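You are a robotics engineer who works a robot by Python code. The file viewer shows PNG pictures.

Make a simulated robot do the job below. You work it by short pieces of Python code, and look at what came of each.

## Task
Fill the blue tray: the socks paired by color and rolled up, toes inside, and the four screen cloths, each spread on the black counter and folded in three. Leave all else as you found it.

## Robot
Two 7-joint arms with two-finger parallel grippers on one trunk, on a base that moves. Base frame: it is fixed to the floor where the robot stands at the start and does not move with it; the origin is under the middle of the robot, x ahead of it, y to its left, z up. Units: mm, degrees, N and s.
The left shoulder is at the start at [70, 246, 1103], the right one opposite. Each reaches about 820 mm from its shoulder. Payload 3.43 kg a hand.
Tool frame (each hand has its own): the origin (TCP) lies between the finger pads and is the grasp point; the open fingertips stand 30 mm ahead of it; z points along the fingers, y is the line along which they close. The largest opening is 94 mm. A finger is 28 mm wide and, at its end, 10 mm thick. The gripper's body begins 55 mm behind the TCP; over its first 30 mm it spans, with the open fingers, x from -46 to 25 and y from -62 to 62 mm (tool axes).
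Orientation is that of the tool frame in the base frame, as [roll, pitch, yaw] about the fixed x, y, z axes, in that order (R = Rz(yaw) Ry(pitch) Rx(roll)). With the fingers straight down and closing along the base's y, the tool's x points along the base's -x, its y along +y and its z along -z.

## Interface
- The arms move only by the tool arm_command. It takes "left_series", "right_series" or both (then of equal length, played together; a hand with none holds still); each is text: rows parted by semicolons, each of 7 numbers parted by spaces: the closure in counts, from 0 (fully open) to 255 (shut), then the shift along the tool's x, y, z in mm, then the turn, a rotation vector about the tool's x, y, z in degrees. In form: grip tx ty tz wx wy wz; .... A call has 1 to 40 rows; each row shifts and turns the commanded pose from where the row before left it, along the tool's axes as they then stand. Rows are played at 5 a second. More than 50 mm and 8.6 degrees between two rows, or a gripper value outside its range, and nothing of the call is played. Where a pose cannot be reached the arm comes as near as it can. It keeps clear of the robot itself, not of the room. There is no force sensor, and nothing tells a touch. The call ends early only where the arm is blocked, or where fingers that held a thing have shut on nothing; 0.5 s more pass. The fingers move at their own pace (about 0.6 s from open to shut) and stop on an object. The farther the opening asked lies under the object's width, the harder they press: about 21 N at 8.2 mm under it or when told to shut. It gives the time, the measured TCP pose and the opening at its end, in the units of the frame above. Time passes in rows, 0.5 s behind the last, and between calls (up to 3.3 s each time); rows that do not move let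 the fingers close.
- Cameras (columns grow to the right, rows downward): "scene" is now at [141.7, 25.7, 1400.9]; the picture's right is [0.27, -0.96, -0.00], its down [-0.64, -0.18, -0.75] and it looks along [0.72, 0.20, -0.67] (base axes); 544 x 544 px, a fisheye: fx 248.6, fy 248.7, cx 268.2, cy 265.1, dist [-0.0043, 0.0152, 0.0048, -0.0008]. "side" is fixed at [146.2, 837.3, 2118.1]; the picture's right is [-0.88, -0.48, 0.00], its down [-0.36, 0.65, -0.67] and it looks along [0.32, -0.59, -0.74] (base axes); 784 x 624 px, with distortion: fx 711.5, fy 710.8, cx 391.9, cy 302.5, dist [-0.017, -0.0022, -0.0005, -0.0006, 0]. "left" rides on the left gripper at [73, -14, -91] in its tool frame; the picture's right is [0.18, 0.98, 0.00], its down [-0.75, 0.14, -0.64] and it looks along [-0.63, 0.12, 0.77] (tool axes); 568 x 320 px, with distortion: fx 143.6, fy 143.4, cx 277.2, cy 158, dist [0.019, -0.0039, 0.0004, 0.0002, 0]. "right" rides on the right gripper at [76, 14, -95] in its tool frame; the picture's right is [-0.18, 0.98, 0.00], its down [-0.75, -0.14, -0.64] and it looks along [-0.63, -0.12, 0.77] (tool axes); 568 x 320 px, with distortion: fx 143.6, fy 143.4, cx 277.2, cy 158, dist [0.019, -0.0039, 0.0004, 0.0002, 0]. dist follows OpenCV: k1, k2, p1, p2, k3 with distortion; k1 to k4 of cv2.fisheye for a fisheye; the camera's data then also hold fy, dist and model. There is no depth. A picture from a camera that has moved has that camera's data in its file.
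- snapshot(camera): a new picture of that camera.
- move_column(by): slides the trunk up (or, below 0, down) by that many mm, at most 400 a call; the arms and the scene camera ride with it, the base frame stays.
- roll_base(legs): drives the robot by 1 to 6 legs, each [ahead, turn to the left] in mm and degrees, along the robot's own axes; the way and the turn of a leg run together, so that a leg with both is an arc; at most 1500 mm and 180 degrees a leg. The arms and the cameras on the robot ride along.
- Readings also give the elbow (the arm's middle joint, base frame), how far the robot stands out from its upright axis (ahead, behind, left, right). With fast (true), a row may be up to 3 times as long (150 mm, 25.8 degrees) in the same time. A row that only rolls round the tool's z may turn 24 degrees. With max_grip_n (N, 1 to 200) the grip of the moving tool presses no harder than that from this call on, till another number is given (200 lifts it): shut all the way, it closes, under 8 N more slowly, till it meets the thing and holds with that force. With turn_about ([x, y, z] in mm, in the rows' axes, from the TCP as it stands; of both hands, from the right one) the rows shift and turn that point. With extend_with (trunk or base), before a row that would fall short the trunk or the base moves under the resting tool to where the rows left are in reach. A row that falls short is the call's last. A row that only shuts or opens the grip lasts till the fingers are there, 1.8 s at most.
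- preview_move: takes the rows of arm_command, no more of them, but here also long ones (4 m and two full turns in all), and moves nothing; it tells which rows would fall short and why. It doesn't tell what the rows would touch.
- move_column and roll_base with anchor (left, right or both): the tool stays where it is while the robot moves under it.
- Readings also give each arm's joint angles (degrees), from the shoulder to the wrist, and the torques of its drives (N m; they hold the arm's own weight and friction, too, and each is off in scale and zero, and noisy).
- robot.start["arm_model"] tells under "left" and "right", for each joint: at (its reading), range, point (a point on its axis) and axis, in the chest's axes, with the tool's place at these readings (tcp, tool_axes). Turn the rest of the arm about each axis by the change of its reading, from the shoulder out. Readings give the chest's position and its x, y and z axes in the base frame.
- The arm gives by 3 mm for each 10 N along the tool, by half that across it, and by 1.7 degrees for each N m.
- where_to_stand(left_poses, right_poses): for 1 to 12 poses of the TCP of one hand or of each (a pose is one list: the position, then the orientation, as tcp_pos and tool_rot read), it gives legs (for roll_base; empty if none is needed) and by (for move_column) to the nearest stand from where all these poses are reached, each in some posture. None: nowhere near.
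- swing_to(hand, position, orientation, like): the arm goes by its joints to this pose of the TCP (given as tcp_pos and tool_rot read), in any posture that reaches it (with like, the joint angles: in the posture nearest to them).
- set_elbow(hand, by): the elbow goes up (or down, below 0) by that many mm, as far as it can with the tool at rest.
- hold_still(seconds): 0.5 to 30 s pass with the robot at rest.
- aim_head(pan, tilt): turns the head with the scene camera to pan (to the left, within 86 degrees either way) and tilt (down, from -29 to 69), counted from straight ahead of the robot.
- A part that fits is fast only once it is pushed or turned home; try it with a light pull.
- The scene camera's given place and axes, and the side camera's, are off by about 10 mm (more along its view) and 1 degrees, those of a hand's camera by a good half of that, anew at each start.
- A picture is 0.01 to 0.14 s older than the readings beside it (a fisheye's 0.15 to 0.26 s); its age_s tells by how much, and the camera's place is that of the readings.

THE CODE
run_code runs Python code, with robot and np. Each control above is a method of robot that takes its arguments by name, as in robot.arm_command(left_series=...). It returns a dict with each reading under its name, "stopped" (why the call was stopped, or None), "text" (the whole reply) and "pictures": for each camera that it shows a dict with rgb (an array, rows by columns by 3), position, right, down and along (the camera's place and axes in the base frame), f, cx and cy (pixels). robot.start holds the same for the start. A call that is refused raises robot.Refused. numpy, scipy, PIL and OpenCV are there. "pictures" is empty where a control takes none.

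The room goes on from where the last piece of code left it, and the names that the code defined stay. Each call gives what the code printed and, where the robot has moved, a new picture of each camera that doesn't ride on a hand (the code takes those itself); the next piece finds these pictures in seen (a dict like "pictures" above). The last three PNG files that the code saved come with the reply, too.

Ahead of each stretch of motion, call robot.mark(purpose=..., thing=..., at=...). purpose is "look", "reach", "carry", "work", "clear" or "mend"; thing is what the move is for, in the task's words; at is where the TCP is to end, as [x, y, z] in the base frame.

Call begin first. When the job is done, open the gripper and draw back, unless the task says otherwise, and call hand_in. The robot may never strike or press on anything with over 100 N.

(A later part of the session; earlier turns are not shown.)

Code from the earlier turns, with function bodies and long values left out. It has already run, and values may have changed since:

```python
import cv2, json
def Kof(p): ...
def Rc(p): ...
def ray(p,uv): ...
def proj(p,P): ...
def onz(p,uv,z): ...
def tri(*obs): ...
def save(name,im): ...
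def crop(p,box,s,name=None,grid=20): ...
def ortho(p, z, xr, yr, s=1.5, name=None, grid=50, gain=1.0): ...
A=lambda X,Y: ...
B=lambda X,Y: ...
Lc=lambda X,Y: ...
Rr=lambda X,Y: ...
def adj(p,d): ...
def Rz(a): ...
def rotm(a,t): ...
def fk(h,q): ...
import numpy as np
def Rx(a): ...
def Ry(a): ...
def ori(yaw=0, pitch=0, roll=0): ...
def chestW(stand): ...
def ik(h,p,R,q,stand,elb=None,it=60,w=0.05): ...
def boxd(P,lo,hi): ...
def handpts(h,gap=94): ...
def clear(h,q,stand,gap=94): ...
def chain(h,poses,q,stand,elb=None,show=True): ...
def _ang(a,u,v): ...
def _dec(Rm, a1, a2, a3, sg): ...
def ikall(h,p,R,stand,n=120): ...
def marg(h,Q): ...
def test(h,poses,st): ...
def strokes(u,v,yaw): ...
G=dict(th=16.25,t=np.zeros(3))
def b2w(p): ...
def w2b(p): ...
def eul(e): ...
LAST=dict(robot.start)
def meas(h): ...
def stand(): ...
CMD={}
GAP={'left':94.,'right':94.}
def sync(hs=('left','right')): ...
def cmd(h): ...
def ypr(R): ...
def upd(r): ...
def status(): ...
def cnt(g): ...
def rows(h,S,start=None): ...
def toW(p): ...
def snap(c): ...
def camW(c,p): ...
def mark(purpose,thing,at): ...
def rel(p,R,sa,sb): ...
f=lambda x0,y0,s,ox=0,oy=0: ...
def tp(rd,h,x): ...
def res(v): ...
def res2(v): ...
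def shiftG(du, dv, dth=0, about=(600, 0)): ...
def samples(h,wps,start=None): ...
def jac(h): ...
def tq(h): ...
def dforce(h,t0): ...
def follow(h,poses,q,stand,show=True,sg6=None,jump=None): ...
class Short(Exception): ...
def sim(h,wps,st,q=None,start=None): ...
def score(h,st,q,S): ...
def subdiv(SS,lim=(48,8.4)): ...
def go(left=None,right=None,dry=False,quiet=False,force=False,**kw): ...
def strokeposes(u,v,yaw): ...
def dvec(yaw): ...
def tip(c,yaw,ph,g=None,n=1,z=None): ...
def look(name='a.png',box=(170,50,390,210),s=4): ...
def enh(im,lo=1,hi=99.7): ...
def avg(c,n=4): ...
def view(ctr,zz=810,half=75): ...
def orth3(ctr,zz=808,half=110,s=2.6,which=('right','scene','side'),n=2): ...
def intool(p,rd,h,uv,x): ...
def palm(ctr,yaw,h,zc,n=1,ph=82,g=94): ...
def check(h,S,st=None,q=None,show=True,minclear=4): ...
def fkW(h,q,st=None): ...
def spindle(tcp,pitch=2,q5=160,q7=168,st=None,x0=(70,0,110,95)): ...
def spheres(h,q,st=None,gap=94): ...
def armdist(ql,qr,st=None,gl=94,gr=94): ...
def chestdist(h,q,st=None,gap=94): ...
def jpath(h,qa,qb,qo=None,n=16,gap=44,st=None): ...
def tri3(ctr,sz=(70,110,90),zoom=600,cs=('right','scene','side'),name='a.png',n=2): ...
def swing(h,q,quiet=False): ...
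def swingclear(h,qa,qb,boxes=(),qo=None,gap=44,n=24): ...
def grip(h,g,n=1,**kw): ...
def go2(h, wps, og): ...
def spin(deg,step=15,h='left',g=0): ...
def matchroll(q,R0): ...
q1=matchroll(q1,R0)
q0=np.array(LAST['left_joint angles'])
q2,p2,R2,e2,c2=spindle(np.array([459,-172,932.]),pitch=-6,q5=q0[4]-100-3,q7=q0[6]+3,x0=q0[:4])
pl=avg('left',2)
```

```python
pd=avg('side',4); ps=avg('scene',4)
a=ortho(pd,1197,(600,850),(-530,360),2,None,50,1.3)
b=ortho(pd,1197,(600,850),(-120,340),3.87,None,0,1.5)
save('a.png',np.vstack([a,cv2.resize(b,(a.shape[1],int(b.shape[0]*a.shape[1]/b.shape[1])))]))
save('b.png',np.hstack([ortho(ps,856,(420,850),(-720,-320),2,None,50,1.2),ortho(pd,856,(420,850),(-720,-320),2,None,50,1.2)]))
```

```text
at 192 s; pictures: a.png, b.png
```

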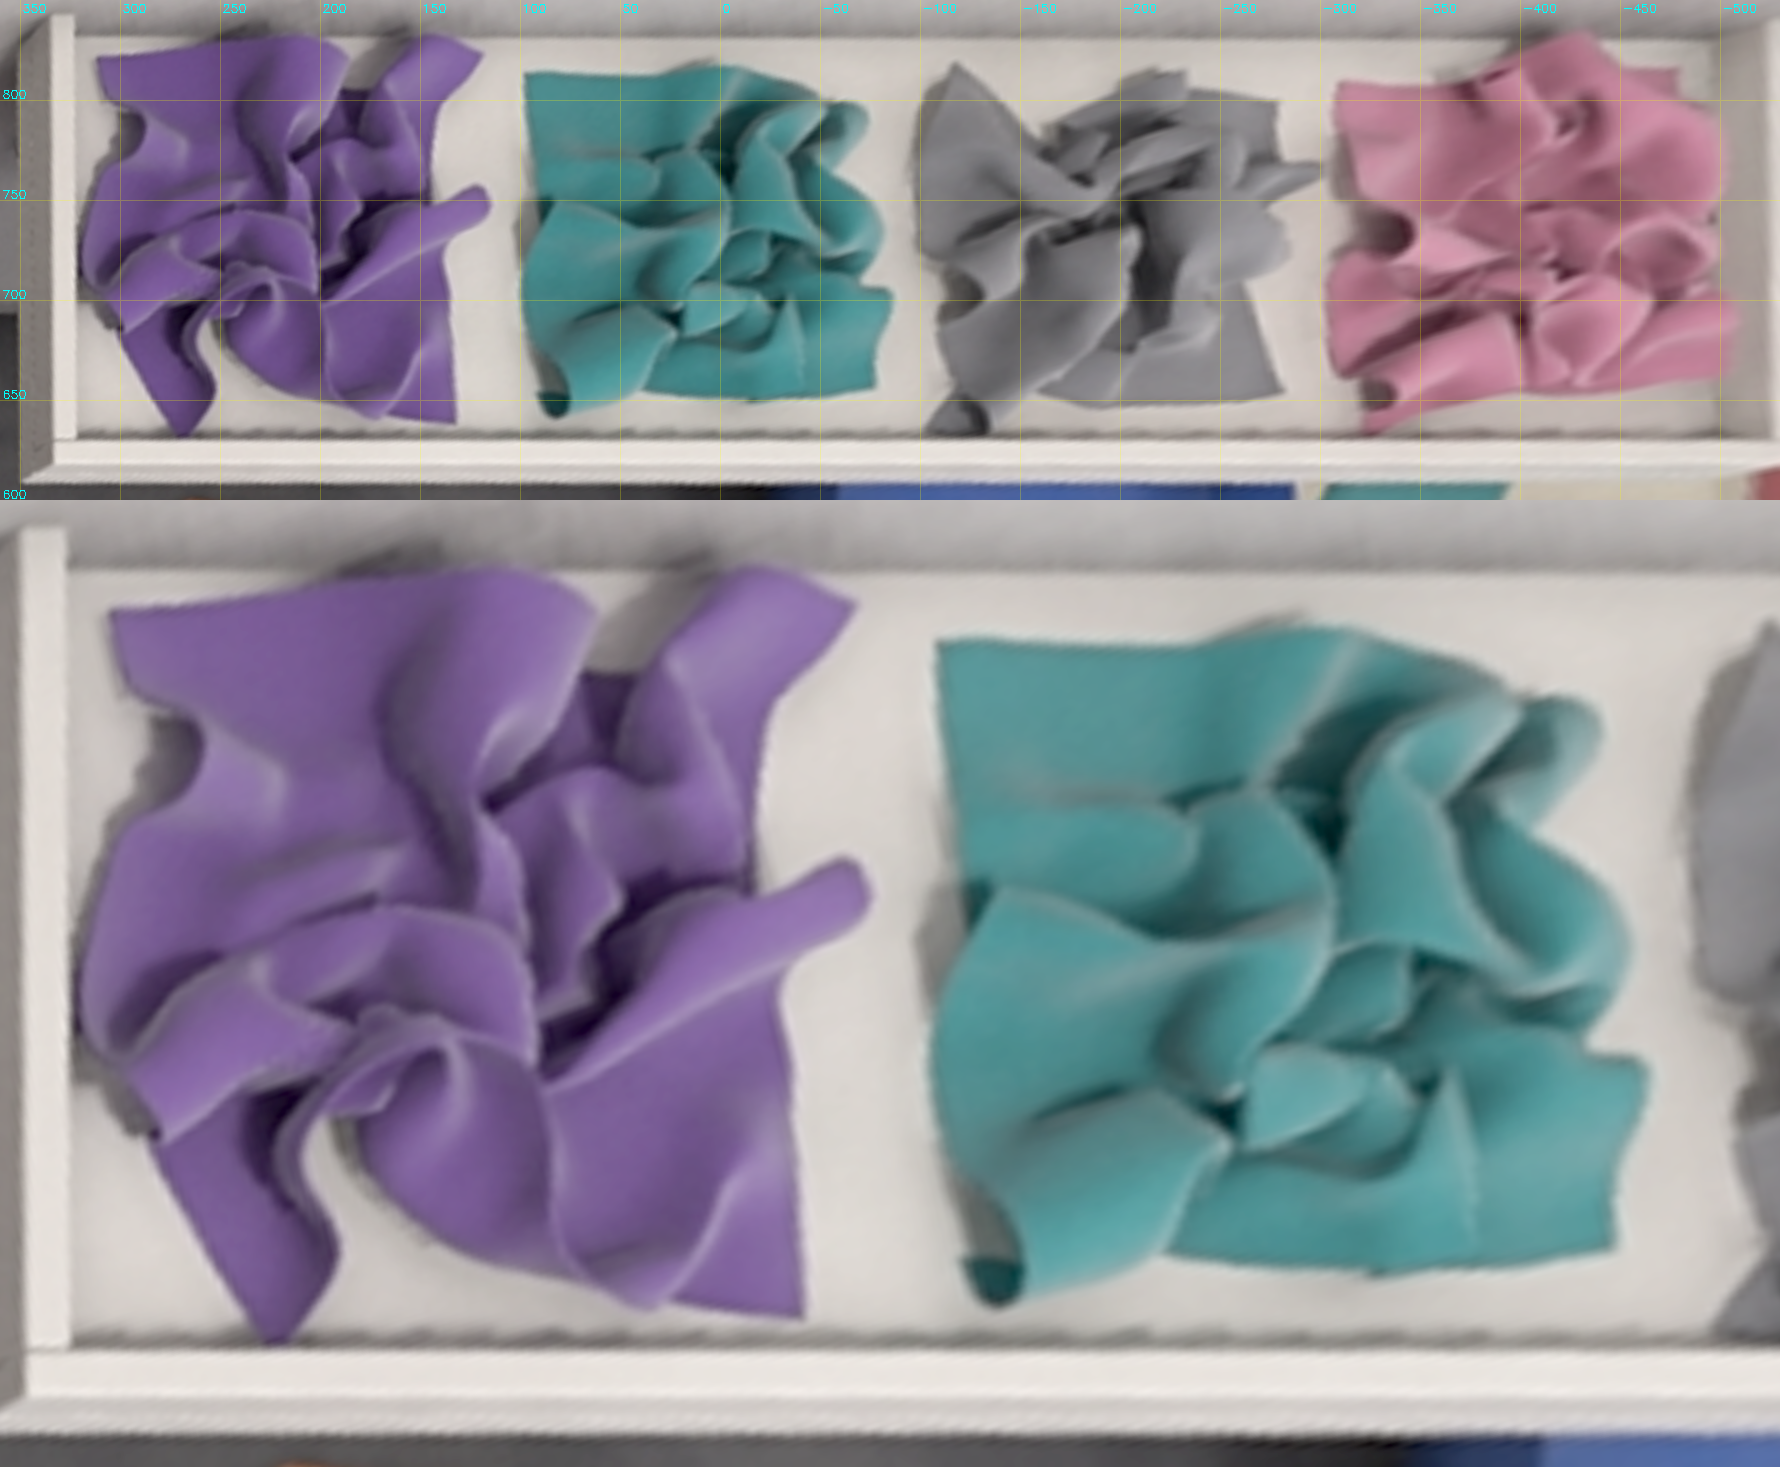

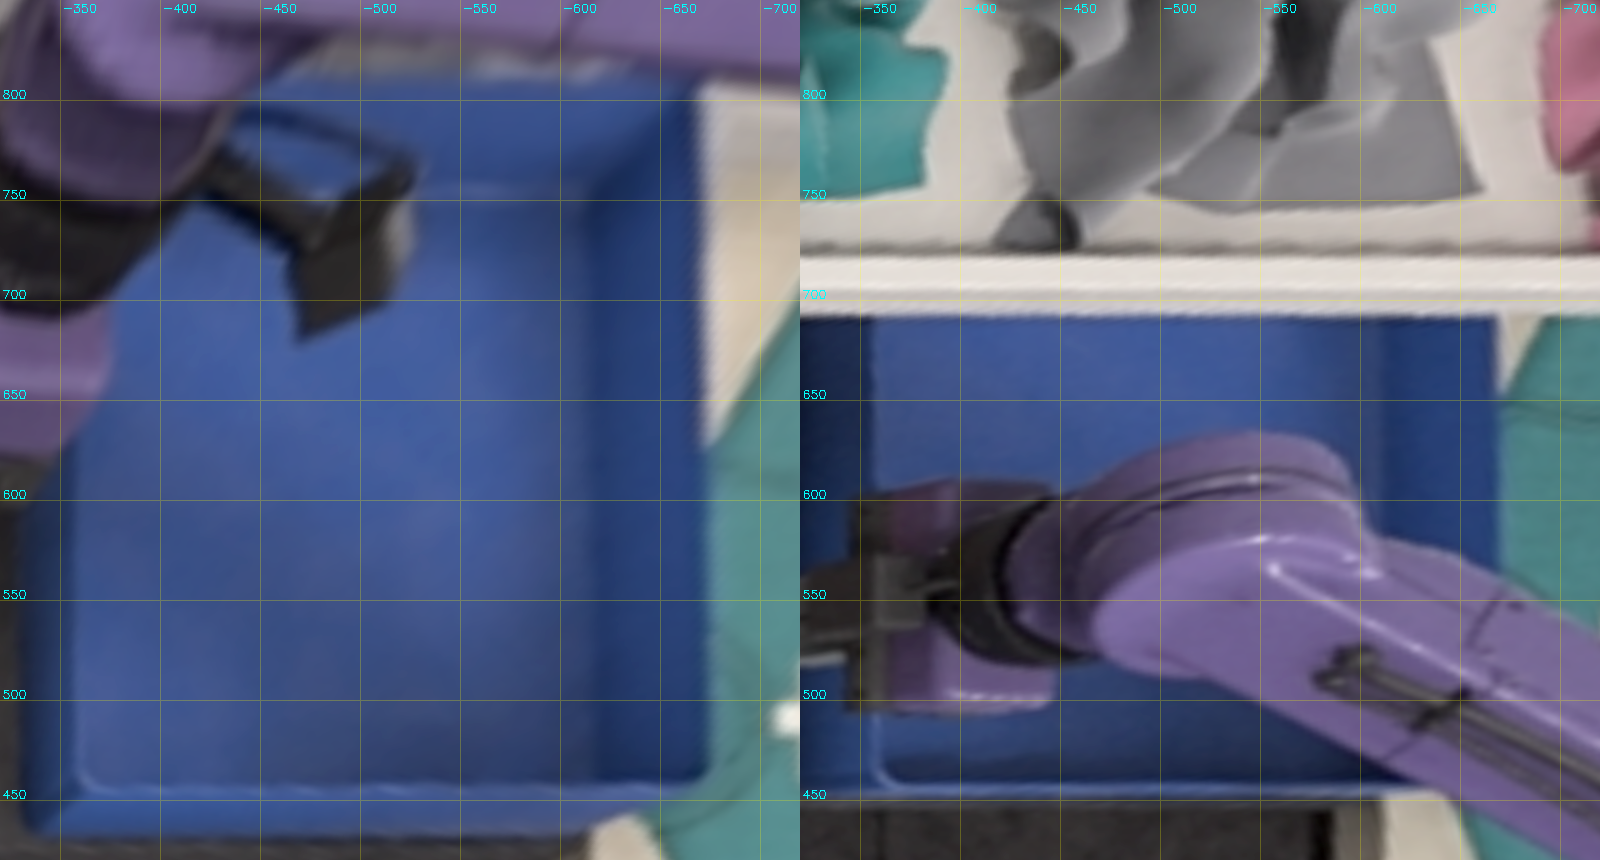

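```python
mark('reach','white sock roll',[461,-224,1020])
wps=[tip([521,-222],88,0,30,n=2,z=938.5),tip([520,-224],88,0,50,n=2,z=962),tip([500,-226],90,0,72,n=2,z=990),tip([464,-228],91,0,86,n=3,z=992)]
print(go(right=wps,dry=True))
go2('right',wps,0)
P=tri3(np.array([462,-200,930.]),sz=(130,50,50),zoom=600,cs=('right','scene','side'))
pl=avg('left',2); pr=avg('right',2); save('b.png',np.vstack([cv2.resize(enh(p['rgb'],.5,99.9),None,fx=2,fy=2,interpolation=cv2.INTER_CUBIC) for p in (pr,pl)]))
```

```text
right step [18.5  1. ] added 0 right rows 9 bad [] clear (('shelf', 32), 2) margin 20.0 J1 maxdq 3.0 qend [150.  36.  47. 119. -23. -86. -16.] elb [ 237. -461. 1295.]
True
t 194.2 stand [  83.9  -38.3   -7.9 1090. ]
left [ 458.6 -172.   931.7] ypr [ 98.9 -80.4  51. ] gap 8.1 dcmd [-0.6  0.4  0.3] q [  67.   44.   88.  124.  -70.    0. -174.] ('top', 61, array([418., 347., 999.]))
right [ 462.8 -228.5 1022.7] ypr [90.8 -0.  -0.1] gap 86.1 dcmd [-1.2 -0.5  0.7] q [150.  36.  48. 119. -23. -86. -16.] ('shelf', 90, array([ 236., -463., 1294.]))
at 194 s; pictures: scene, side, a.png, b.png
```

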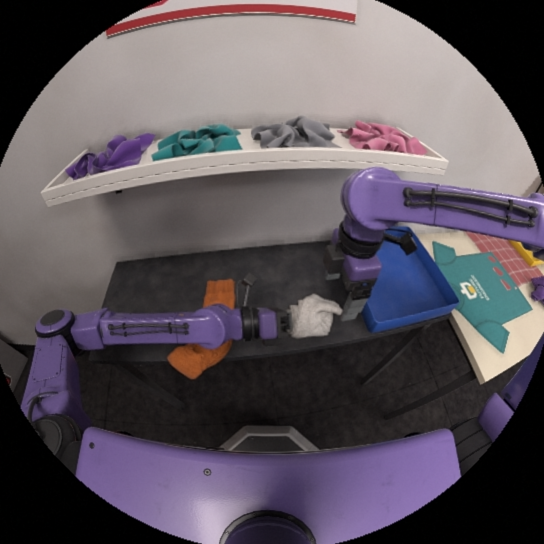

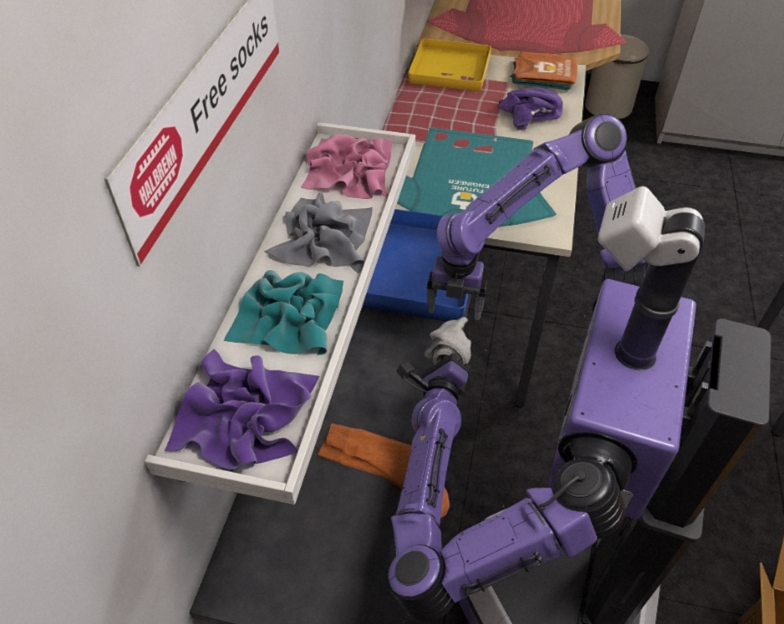

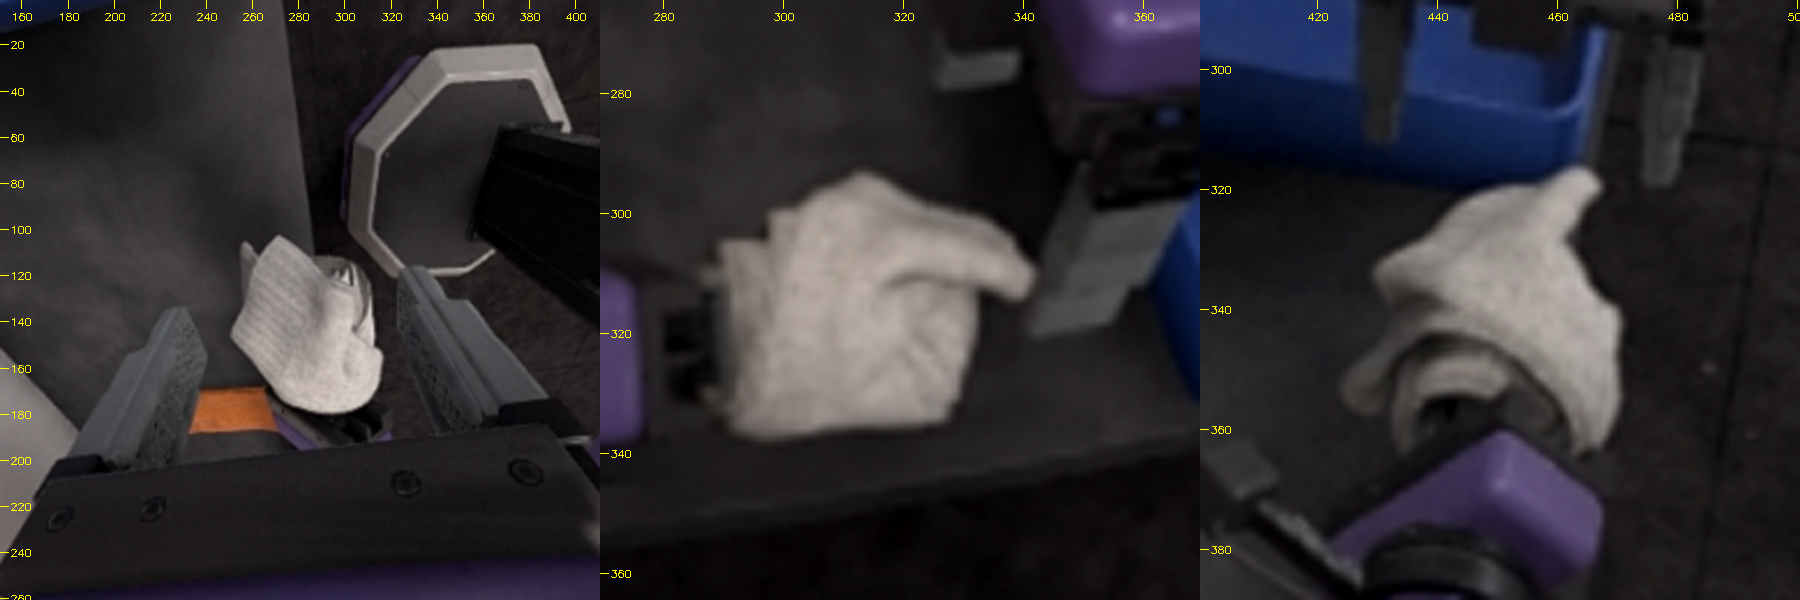

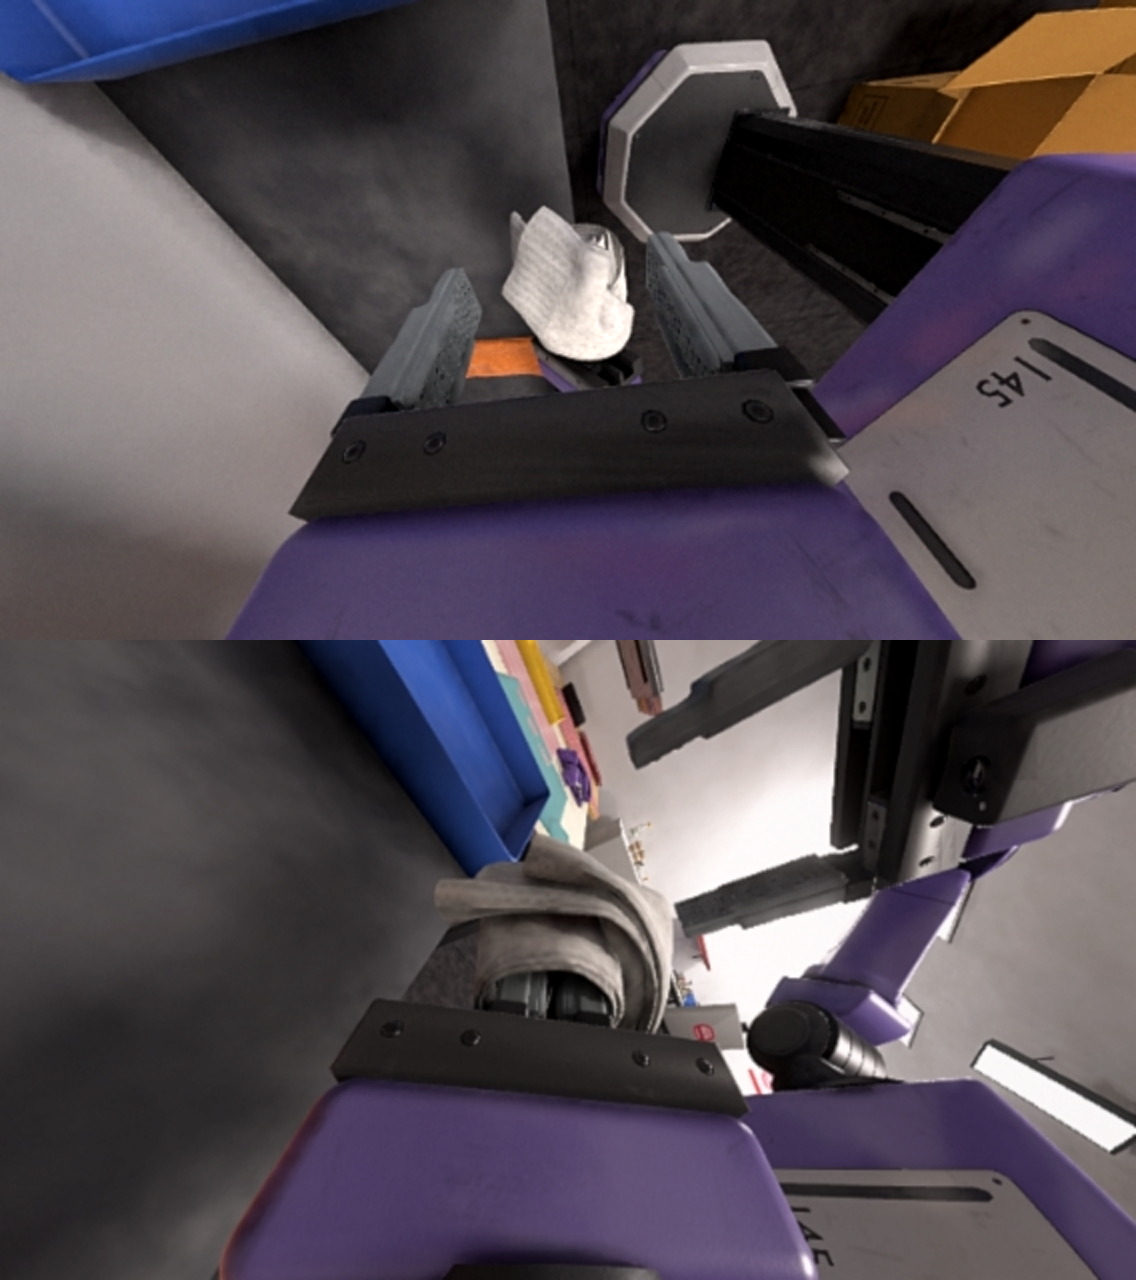

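```python
pl_,Rl=meas('left')
def draw3(p,pts,box,s,cols=None):
    im=np.ascontiguousarray(enh(crop(p,box,s),.5,99.9))
    for i,P3 in enumerate(pts):
        uv=proj(p,np.array(P3,float).reshape(-1,3)); uv=((uv-np.array(box[:2])+.5)*s)
        if np.isnan(uv).any(): continue
        uv=uv.astype(np.int32); col=(cols[i] if cols else (255,0,0))
        if len(uv)==1: cv2.circle(im,tuple(int(x) for x in uv[0]),3,col,-1)
        else: cv2.polylines(im,[uv],False,col,1)
    return im
def ring(zt,r_): return [pl_+Rl@np.array([r_*np.cos(a),r_*np.sin(a),zt]) for a in np.linspace(0,2*np.pi,37)]
pts=[ring(30,27),ring(50,27),ring(-42,30),[pl_+Rl[:,2]*30]]; cols=[(255,0,0),(0,255,0),(0,0,255),(255,0,0)]
pr=avg('right',3); ps=avg('scene',3); pd=avg('side',3)
save('a.png',np.hstack([draw3(pr,pts,(230,85,330,185),6,cols),draw3(ps,pts,(275,275,350,350),8,cols),draw3(pd,pts,(410,305,485,380),8,cols)]))
```

```text
at 194 s; pictures: a.png
```

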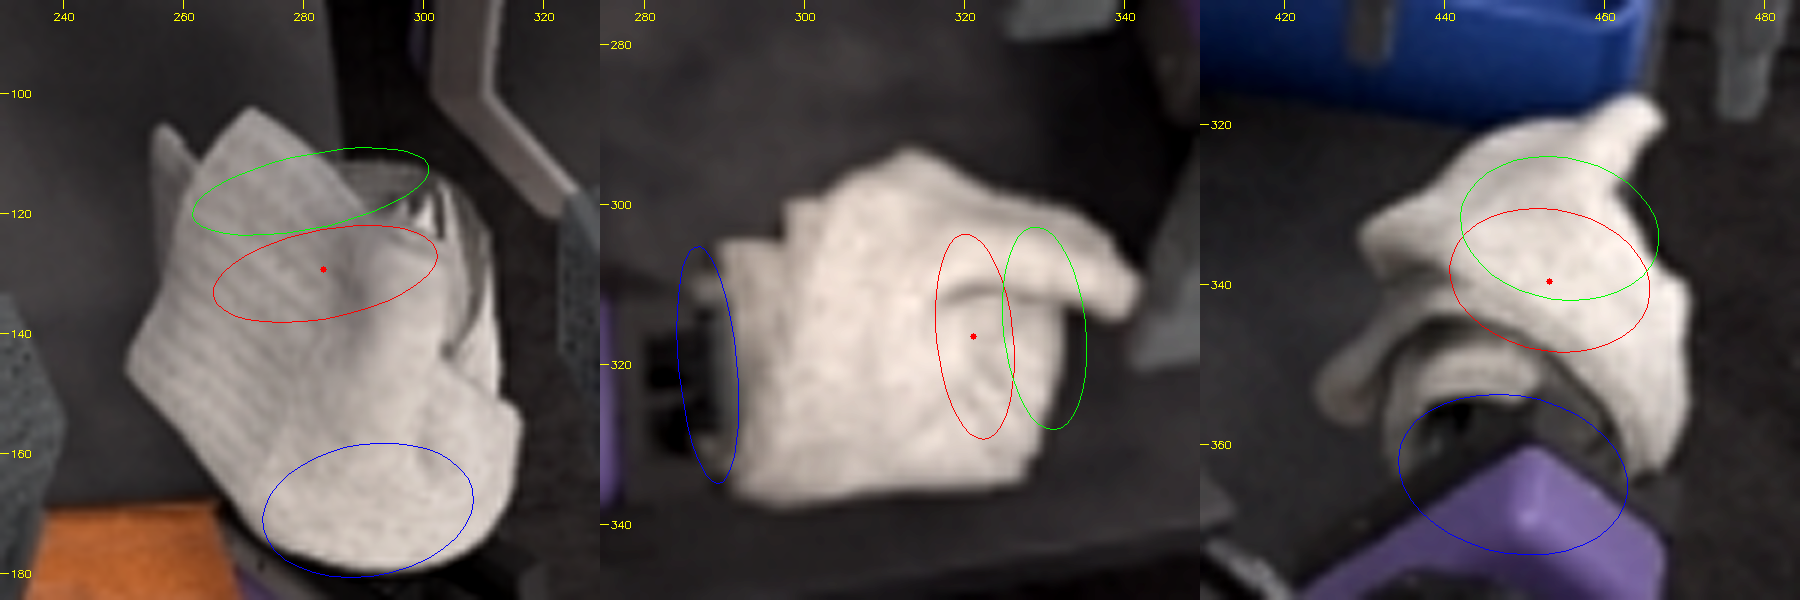

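```python
def go2(h,wps,og,**kw):   # move hand h; other hand only sets its opening
    S=subdiv({h:samples(h,wps)})[h]
    if check(h,S,show=False) is None: check(h,S); raise Short('check')
    oh='left' if h=='right' else 'right'
    r=upd(robot.arm_command(**{h+'_series':rows(h,S)[0],oh+'_series':'; '.join(['%d 0 0 0 0 0 0'%cnt(og)]*len(S))},**kw))
    GAP[oh]=og; GAP[h]=S[-1][2]; CMD[h]=(w2b(S[-1][0]),Rz(G['th'])@S[-1][1])
    if r.get('stopped') or 'out of reach' in r['text']: print(r['text']); sync(); raise Short('early')
    status(); return r
mark('reach','white sock roll',[460,-204,940])
c0=[460.5,-204]
wps=[tip([461,-208],92,0,90,n=2,z=968),tip(c0,92,0,90,n=3,z=915),tip(c0,92,0,84,n=1,z=910),tip(c0,92,0,60,n=2,z=910),tip(c0,92,0,0,n=1,z=910)]
print(go(right=wps,dry=True))
r=go(right=wps,max_grip_n=2.5)
P=tri3(np.array([462,-195,930.]),sz=(110,50,50),zoom=600,cs=('right','scene','side'))
pl=avg('left',2); save('b.png',cv2.resize(enh(pl['rgb'],.5,99.9),None,fx=2,fy=2,interpolation=cv2.INTER_CUBIC))
```

```text
right step [20.8  0.5] added 0 right rows 9 bad [] clear (('shelf', 90), 0) margin 21.0 J1 maxdq 4.0 qend [143.  29.  44. 122. -35. -69. -17.] elb [ 276. -435. 1289.]
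True
t 198.1 stand [  84.1  -38.3   -7.9 1089.3]
left [ 458.6 -172.   931.5] ypr [ 98.9 -80.4  51. ] gap 8.1 dcmd [-0.6  0.4  0.1] q [  67.   44.   88.  124.  -69.    0. -173.] ('top', 61, array([419., 347., 999.]))
right [ 460.1 -204.2  940.2] ypr [92.  -0.1 -0.1] gap 58.9 dcmd [-0.4 -0.2  0.2] q [141.  31.  46. 123. -37. -72. -14.] ('shelf', 101, array([ 279., -445., 1279.]))
at 198 s; pictures: scene, side, a.png, b.png
```

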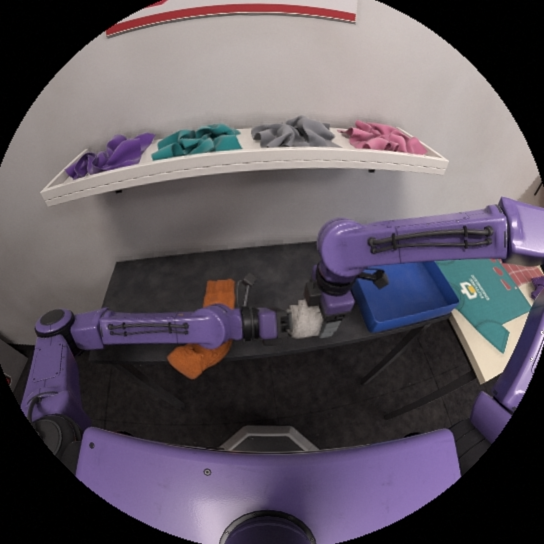

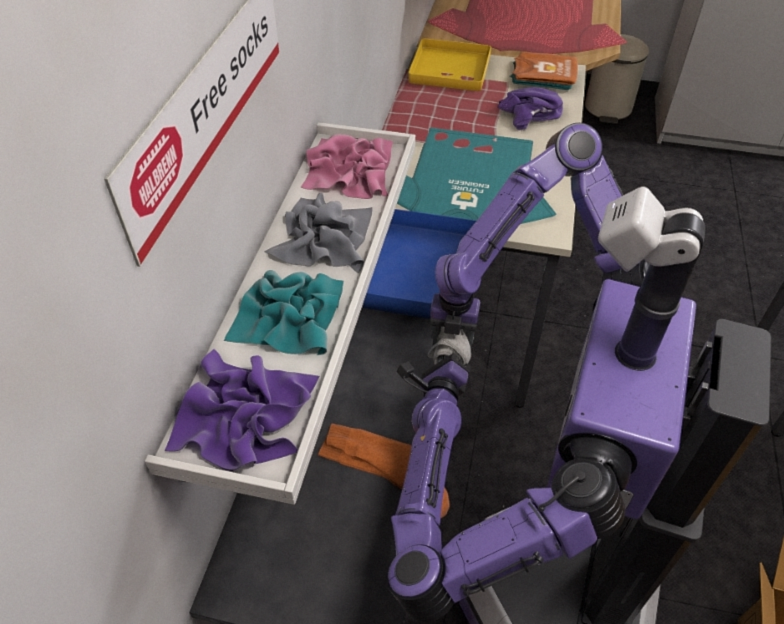

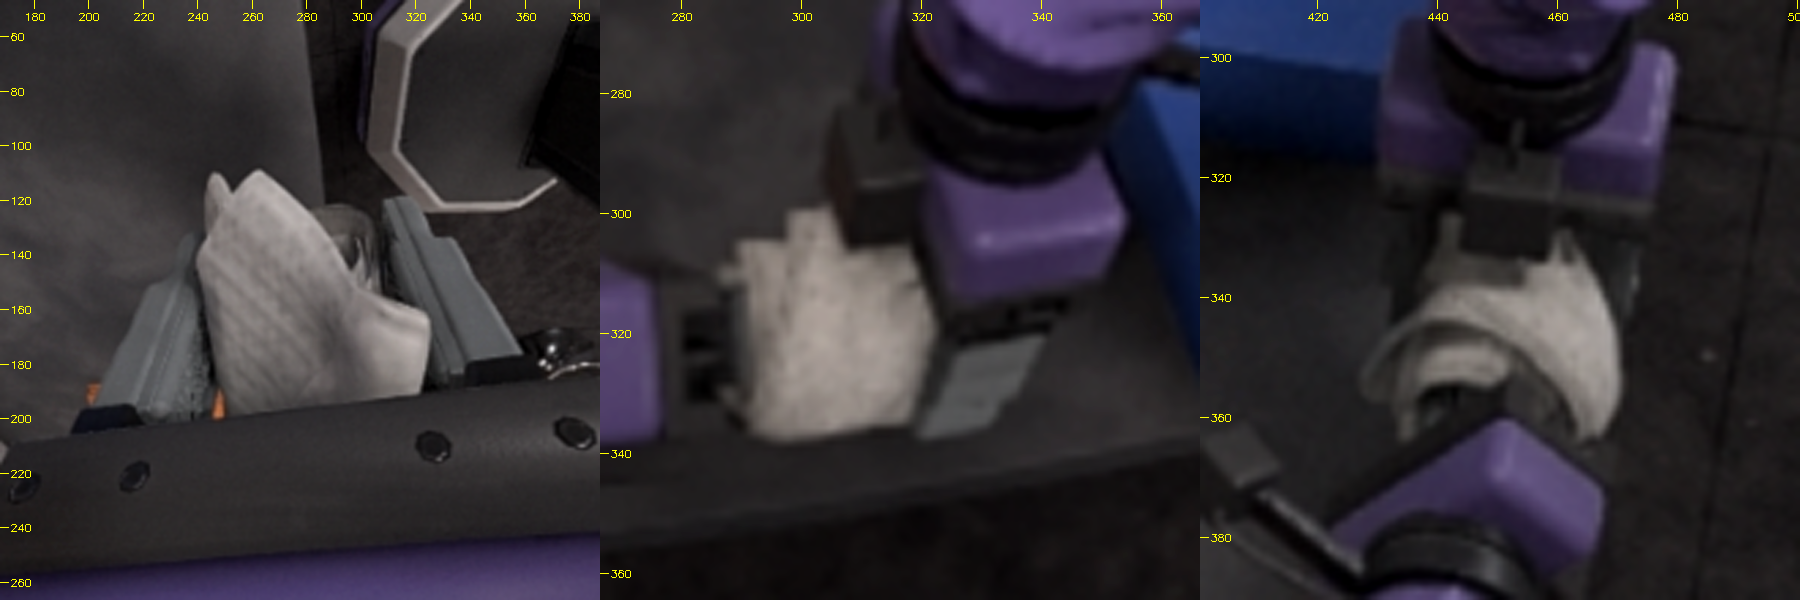

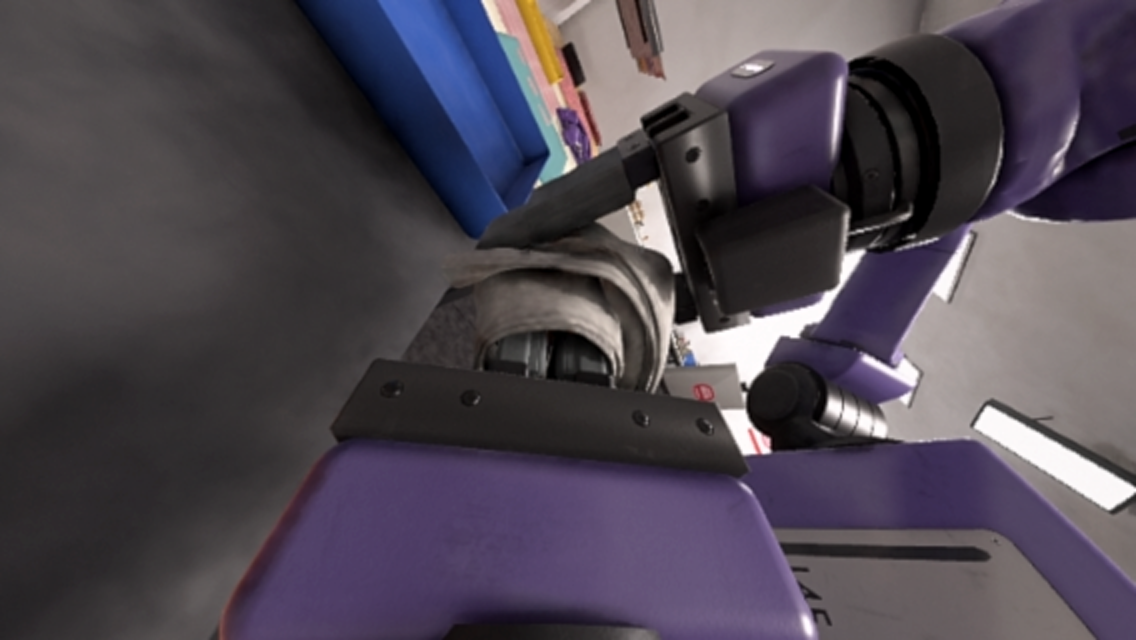

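```python
r=robot.snapshot(camera='right'); print(r['text'][:700])
pr=avg('right',3)
save('b.png',cv2.resize(enh(pr['rgb'][60:220,170:400],.5,99.9),None,fx=5,fy=5,interpolation=cv2.INTER_CUBIC))
```

```text
taken
at 198 s; pictures: b.png
```

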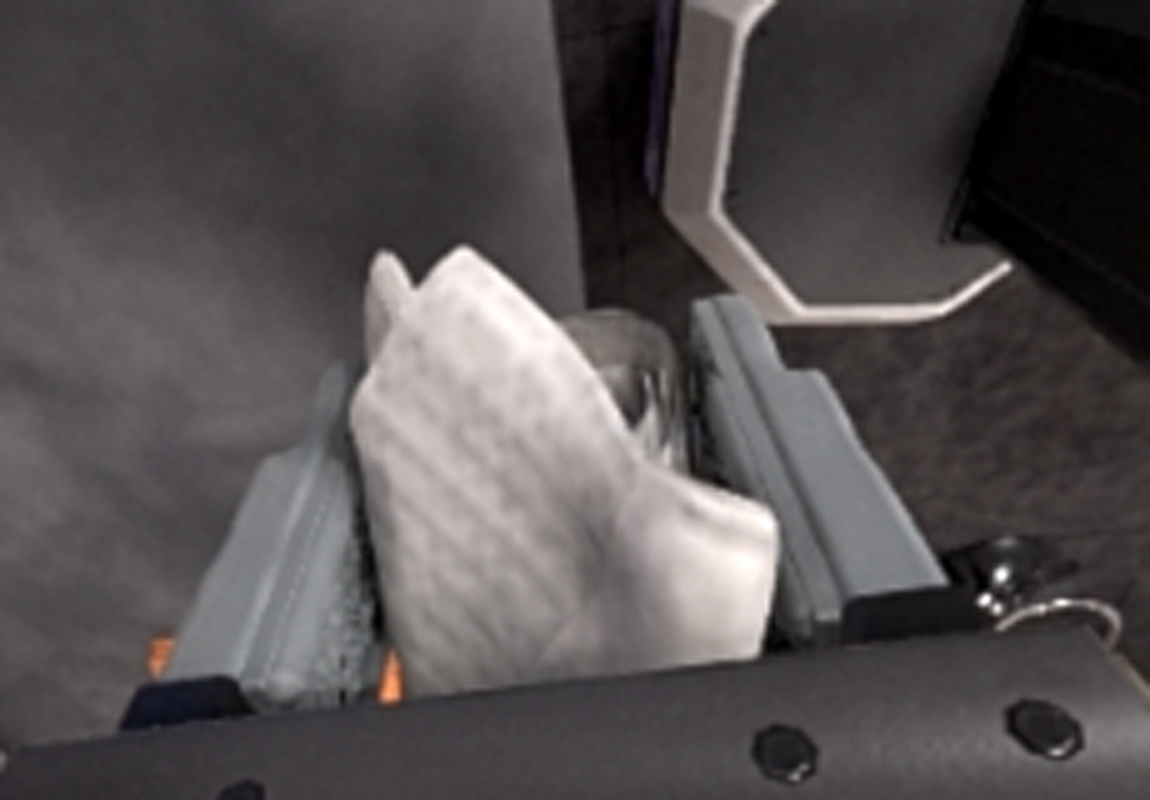

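```python
ax=Rl[:,2]; c3=np.array([460.5,-204,910.])
mark('carry','white sock roll',[480,-627,850])
wps=[tip(c3+ax*0.3,92,0,0,n=2),tip(c3+ax*20,92,0,0,n=6),tip(c3+ax*21,92,0,0,n=3)]
go2('right',wps,13)
P=tri3(np.array([462,-205,930.]),sz=(110,50,50),zoom=600,cs=('right','scene','side'))
pl=avg('left',2); save('b.png',cv2.resize(enh(pl['rgb'],.5,99.9),None,fx=2,fy=2,interpolation=cv2.INTER_CUBIC))
```

```text
t 201.2 stand [  84.   -38.3   -7.9 1089.3]
left [ 458.6 -172.   931.4] ypr [ 98.8 -80.4  51. ] gap 12.4 dcmd [-0.6  0.4  0. ] q [  67.   44.   88.  124.  -69.    0. -173.] ('top', 61, array([419., 347., 999.]))
right [ 460.9 -225.6  938.4] ypr [92.   0.  -0.3] gap 37.8 dcmd [-0.2 -0.8  0.6] q [142.  34.  44. 124. -38. -72. -16.] ('shelf', 101, array([ 268., -459., 1275.]))
at 203 s; pictures: scene, side, a.png, b.png
```

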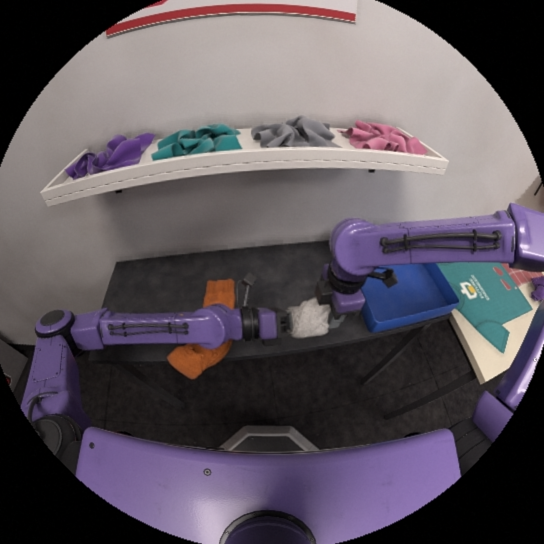

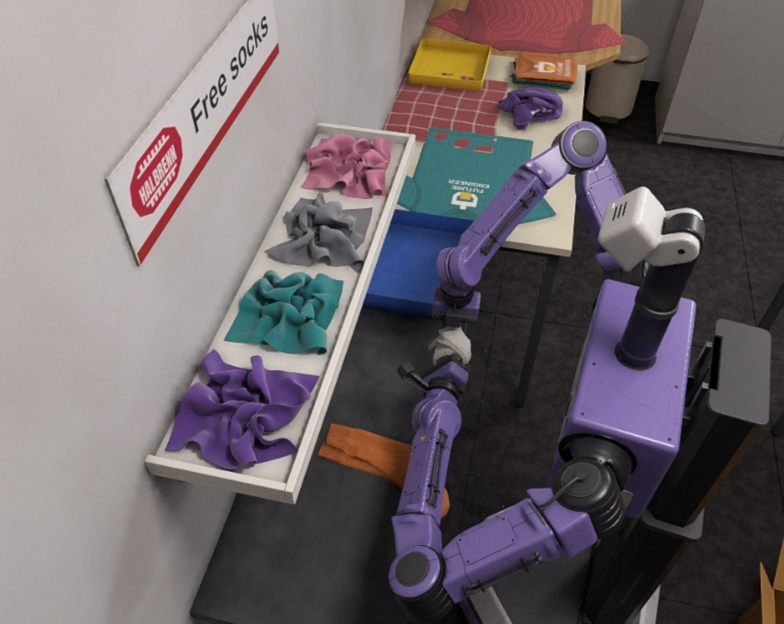

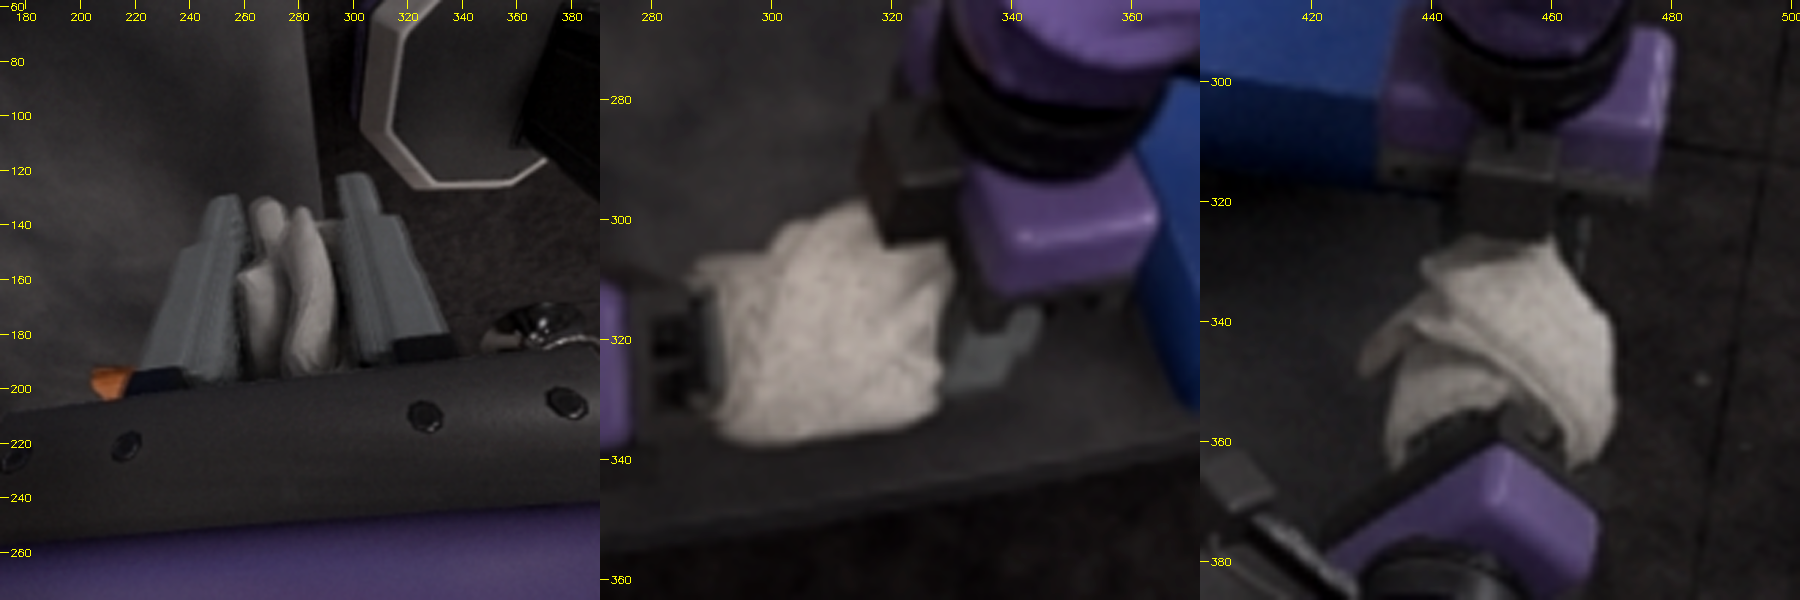

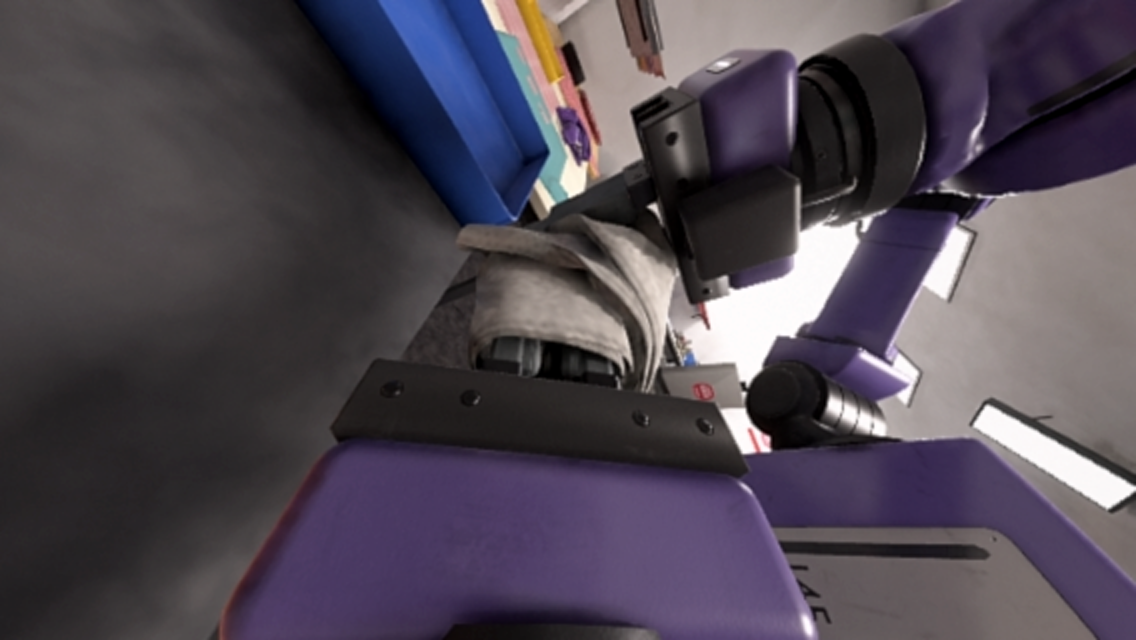

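```python
mark('mend','white sock roll',[460,-202,940])
c3=np.array([459.5,-201.5,910.])
go2('right',[tip([461,-226,908.5],92,0,74,n=3),tip(c3,92,0,76,n=3)],23)
pl=avg('left',2); im1=enh(pl['rgb'][80:240,180:420],.5,99.9)
grip('left',13); status()
P=tri3(np.array([462,-195,930.]),sz=(110,50,50),zoom=600,cs=('right','scene','side'))
pl=avg('left',2); im2=enh(pl['rgb'][80:240,180:420],.5,99.9)
save('b.png',cv2.resize(np.hstack([im1,im2]),None,fx=3.5,fy=3.5,interpolation=cv2.INTER_CUBIC))
```

```text
t 204.4 stand [  84.1  -38.1   -7.9 1089.3]
left [ 459.1 -171.8  932.1] ypr [ 98.9 -80.4  51.1] gap 21.6 dcmd [-0.   0.6  0.7] q [  66.   45.   88.  124.  -69.   -1. -173.] ('top', 61, array([418., 348., 997.]))
right [ 459.3 -202.1  940.2] ypr [91.7 -0.1 -0.1] gap 74.2 dcmd [-0.2 -0.6  0.2] q [142.  30.  46. 123. -36. -71. -14.] ('shelf', 101, array([ 278., -441., 1282.]))
t 205.1 stand [  84.   -38.3   -7.9 1089.3]
left [ 459.2 -171.9  932. ] ypr [ 98.8 -80.4  51.1] gap 11.6 dcmd [0.  0.5 0.6] q [  66.   45.   88.  124.  -69.   -1. -173.] ('top', 61, array([418., 348., 997.]))
right [ 459.2 -202.   940.3] ypr [91.8 -0.  -0.1] gap 74.2 dcmd [-0.3 -0.5  0.3] q [142.  30.  46. 123. -36. -71. -14.] ('shelf', 102, array([ 278., -441., 1282.]))
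at 205 s; pictures: scene, side, a.png, b.png
```

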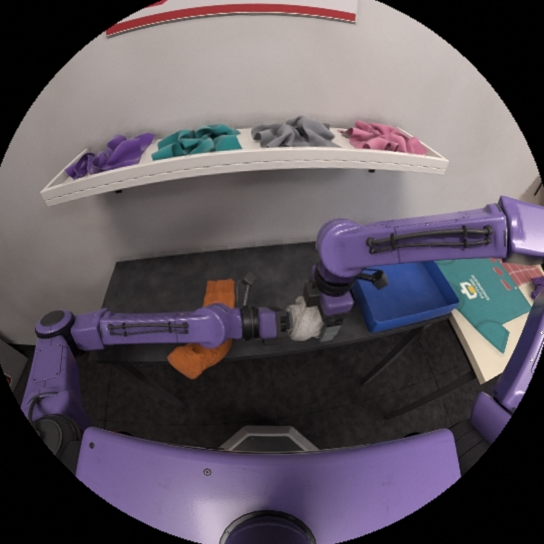

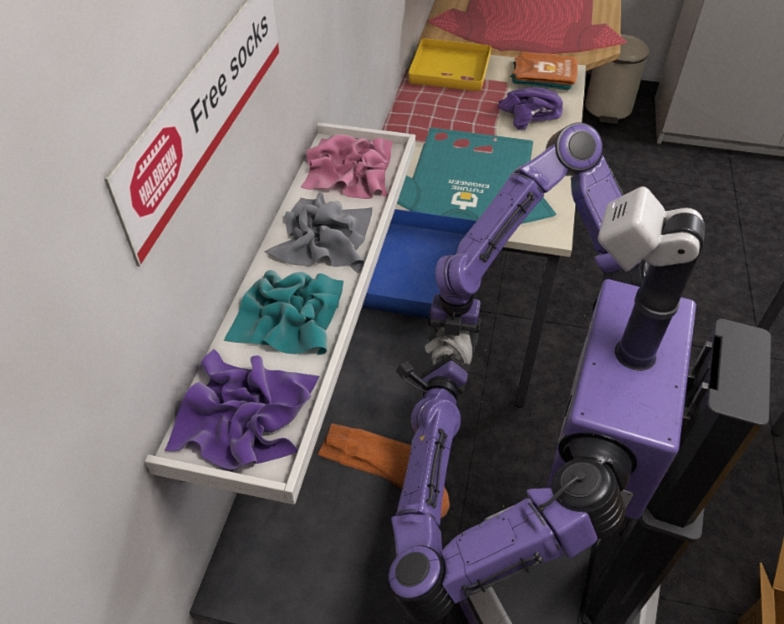

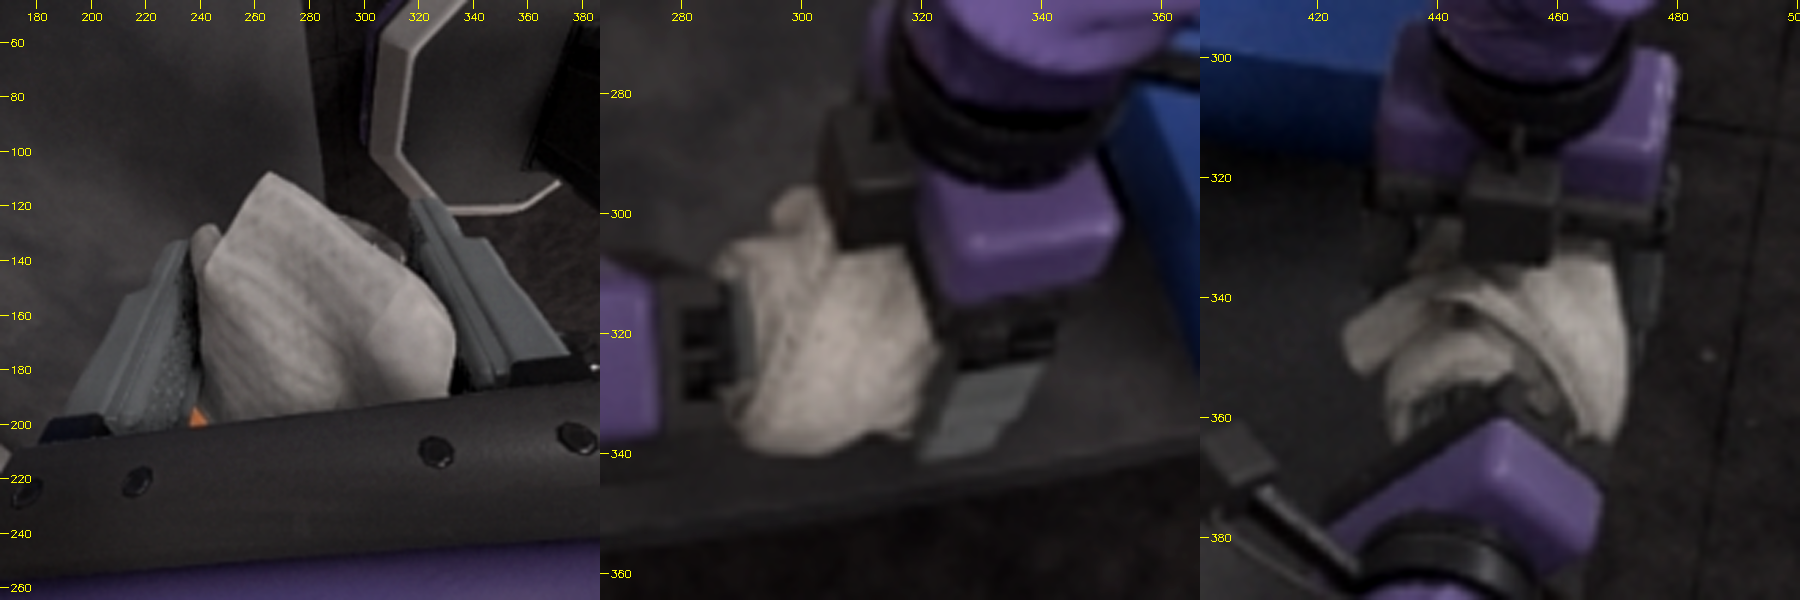

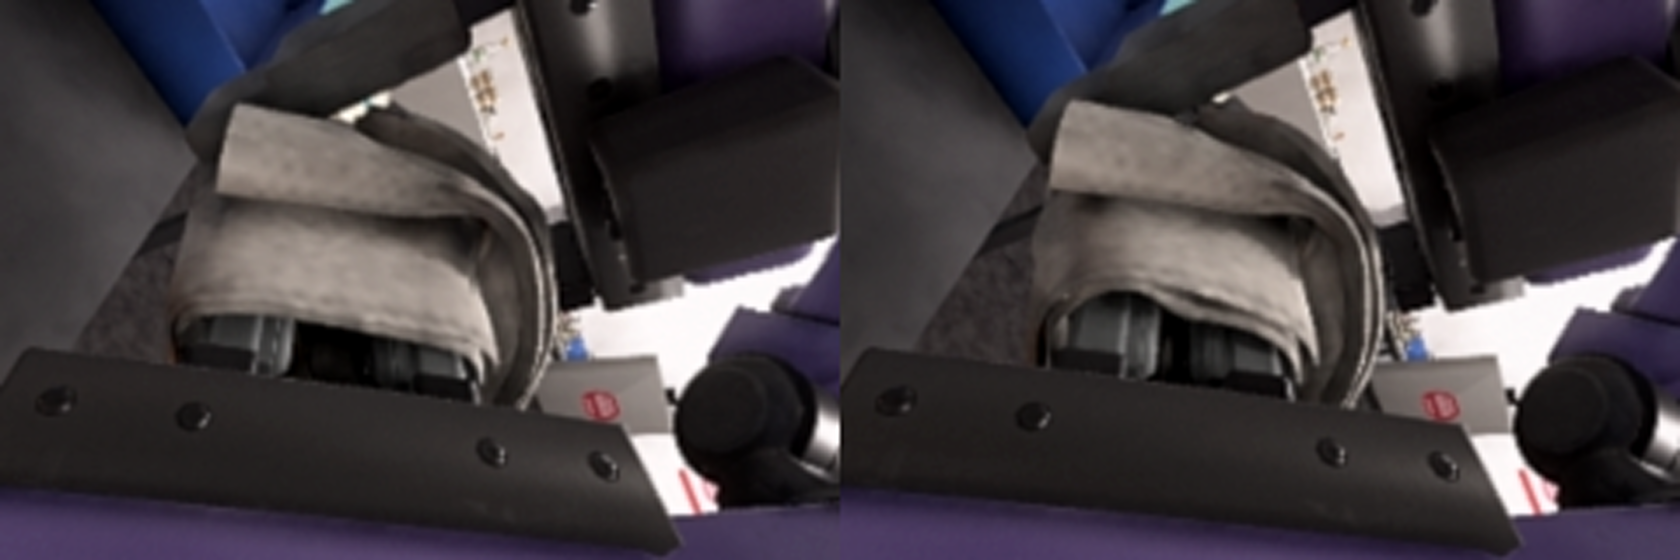

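```python
grip('left',15.5)
for k in range(3):
    grip('right',42,1,max_grip_n=4); g_=LAST['right_finger_gap']; print(LAST['time'],g_,LAST['left_finger_gap'])
    if k and abs(g_-gp)<0.6: break
    gp=g_
    if k==0 and g_<57: break
P=tri3(np.array([462,-195,930.]),sz=(110,50,50),zoom=600,cs=('right','scene','side'))
pl=avg('left',2); im2=enh(pl['rgb'][80:240,180:420],.5,99.9)
save('b.png',cv2.resize(im2,None,fx=3.5,fy=3.5,interpolation=cv2.INTER_CUBIC))
```

```text
206.9 61.8 14.9
207.4 61.8 14.9
at 207 s; pictures: scene, side, a.png, b.png
```

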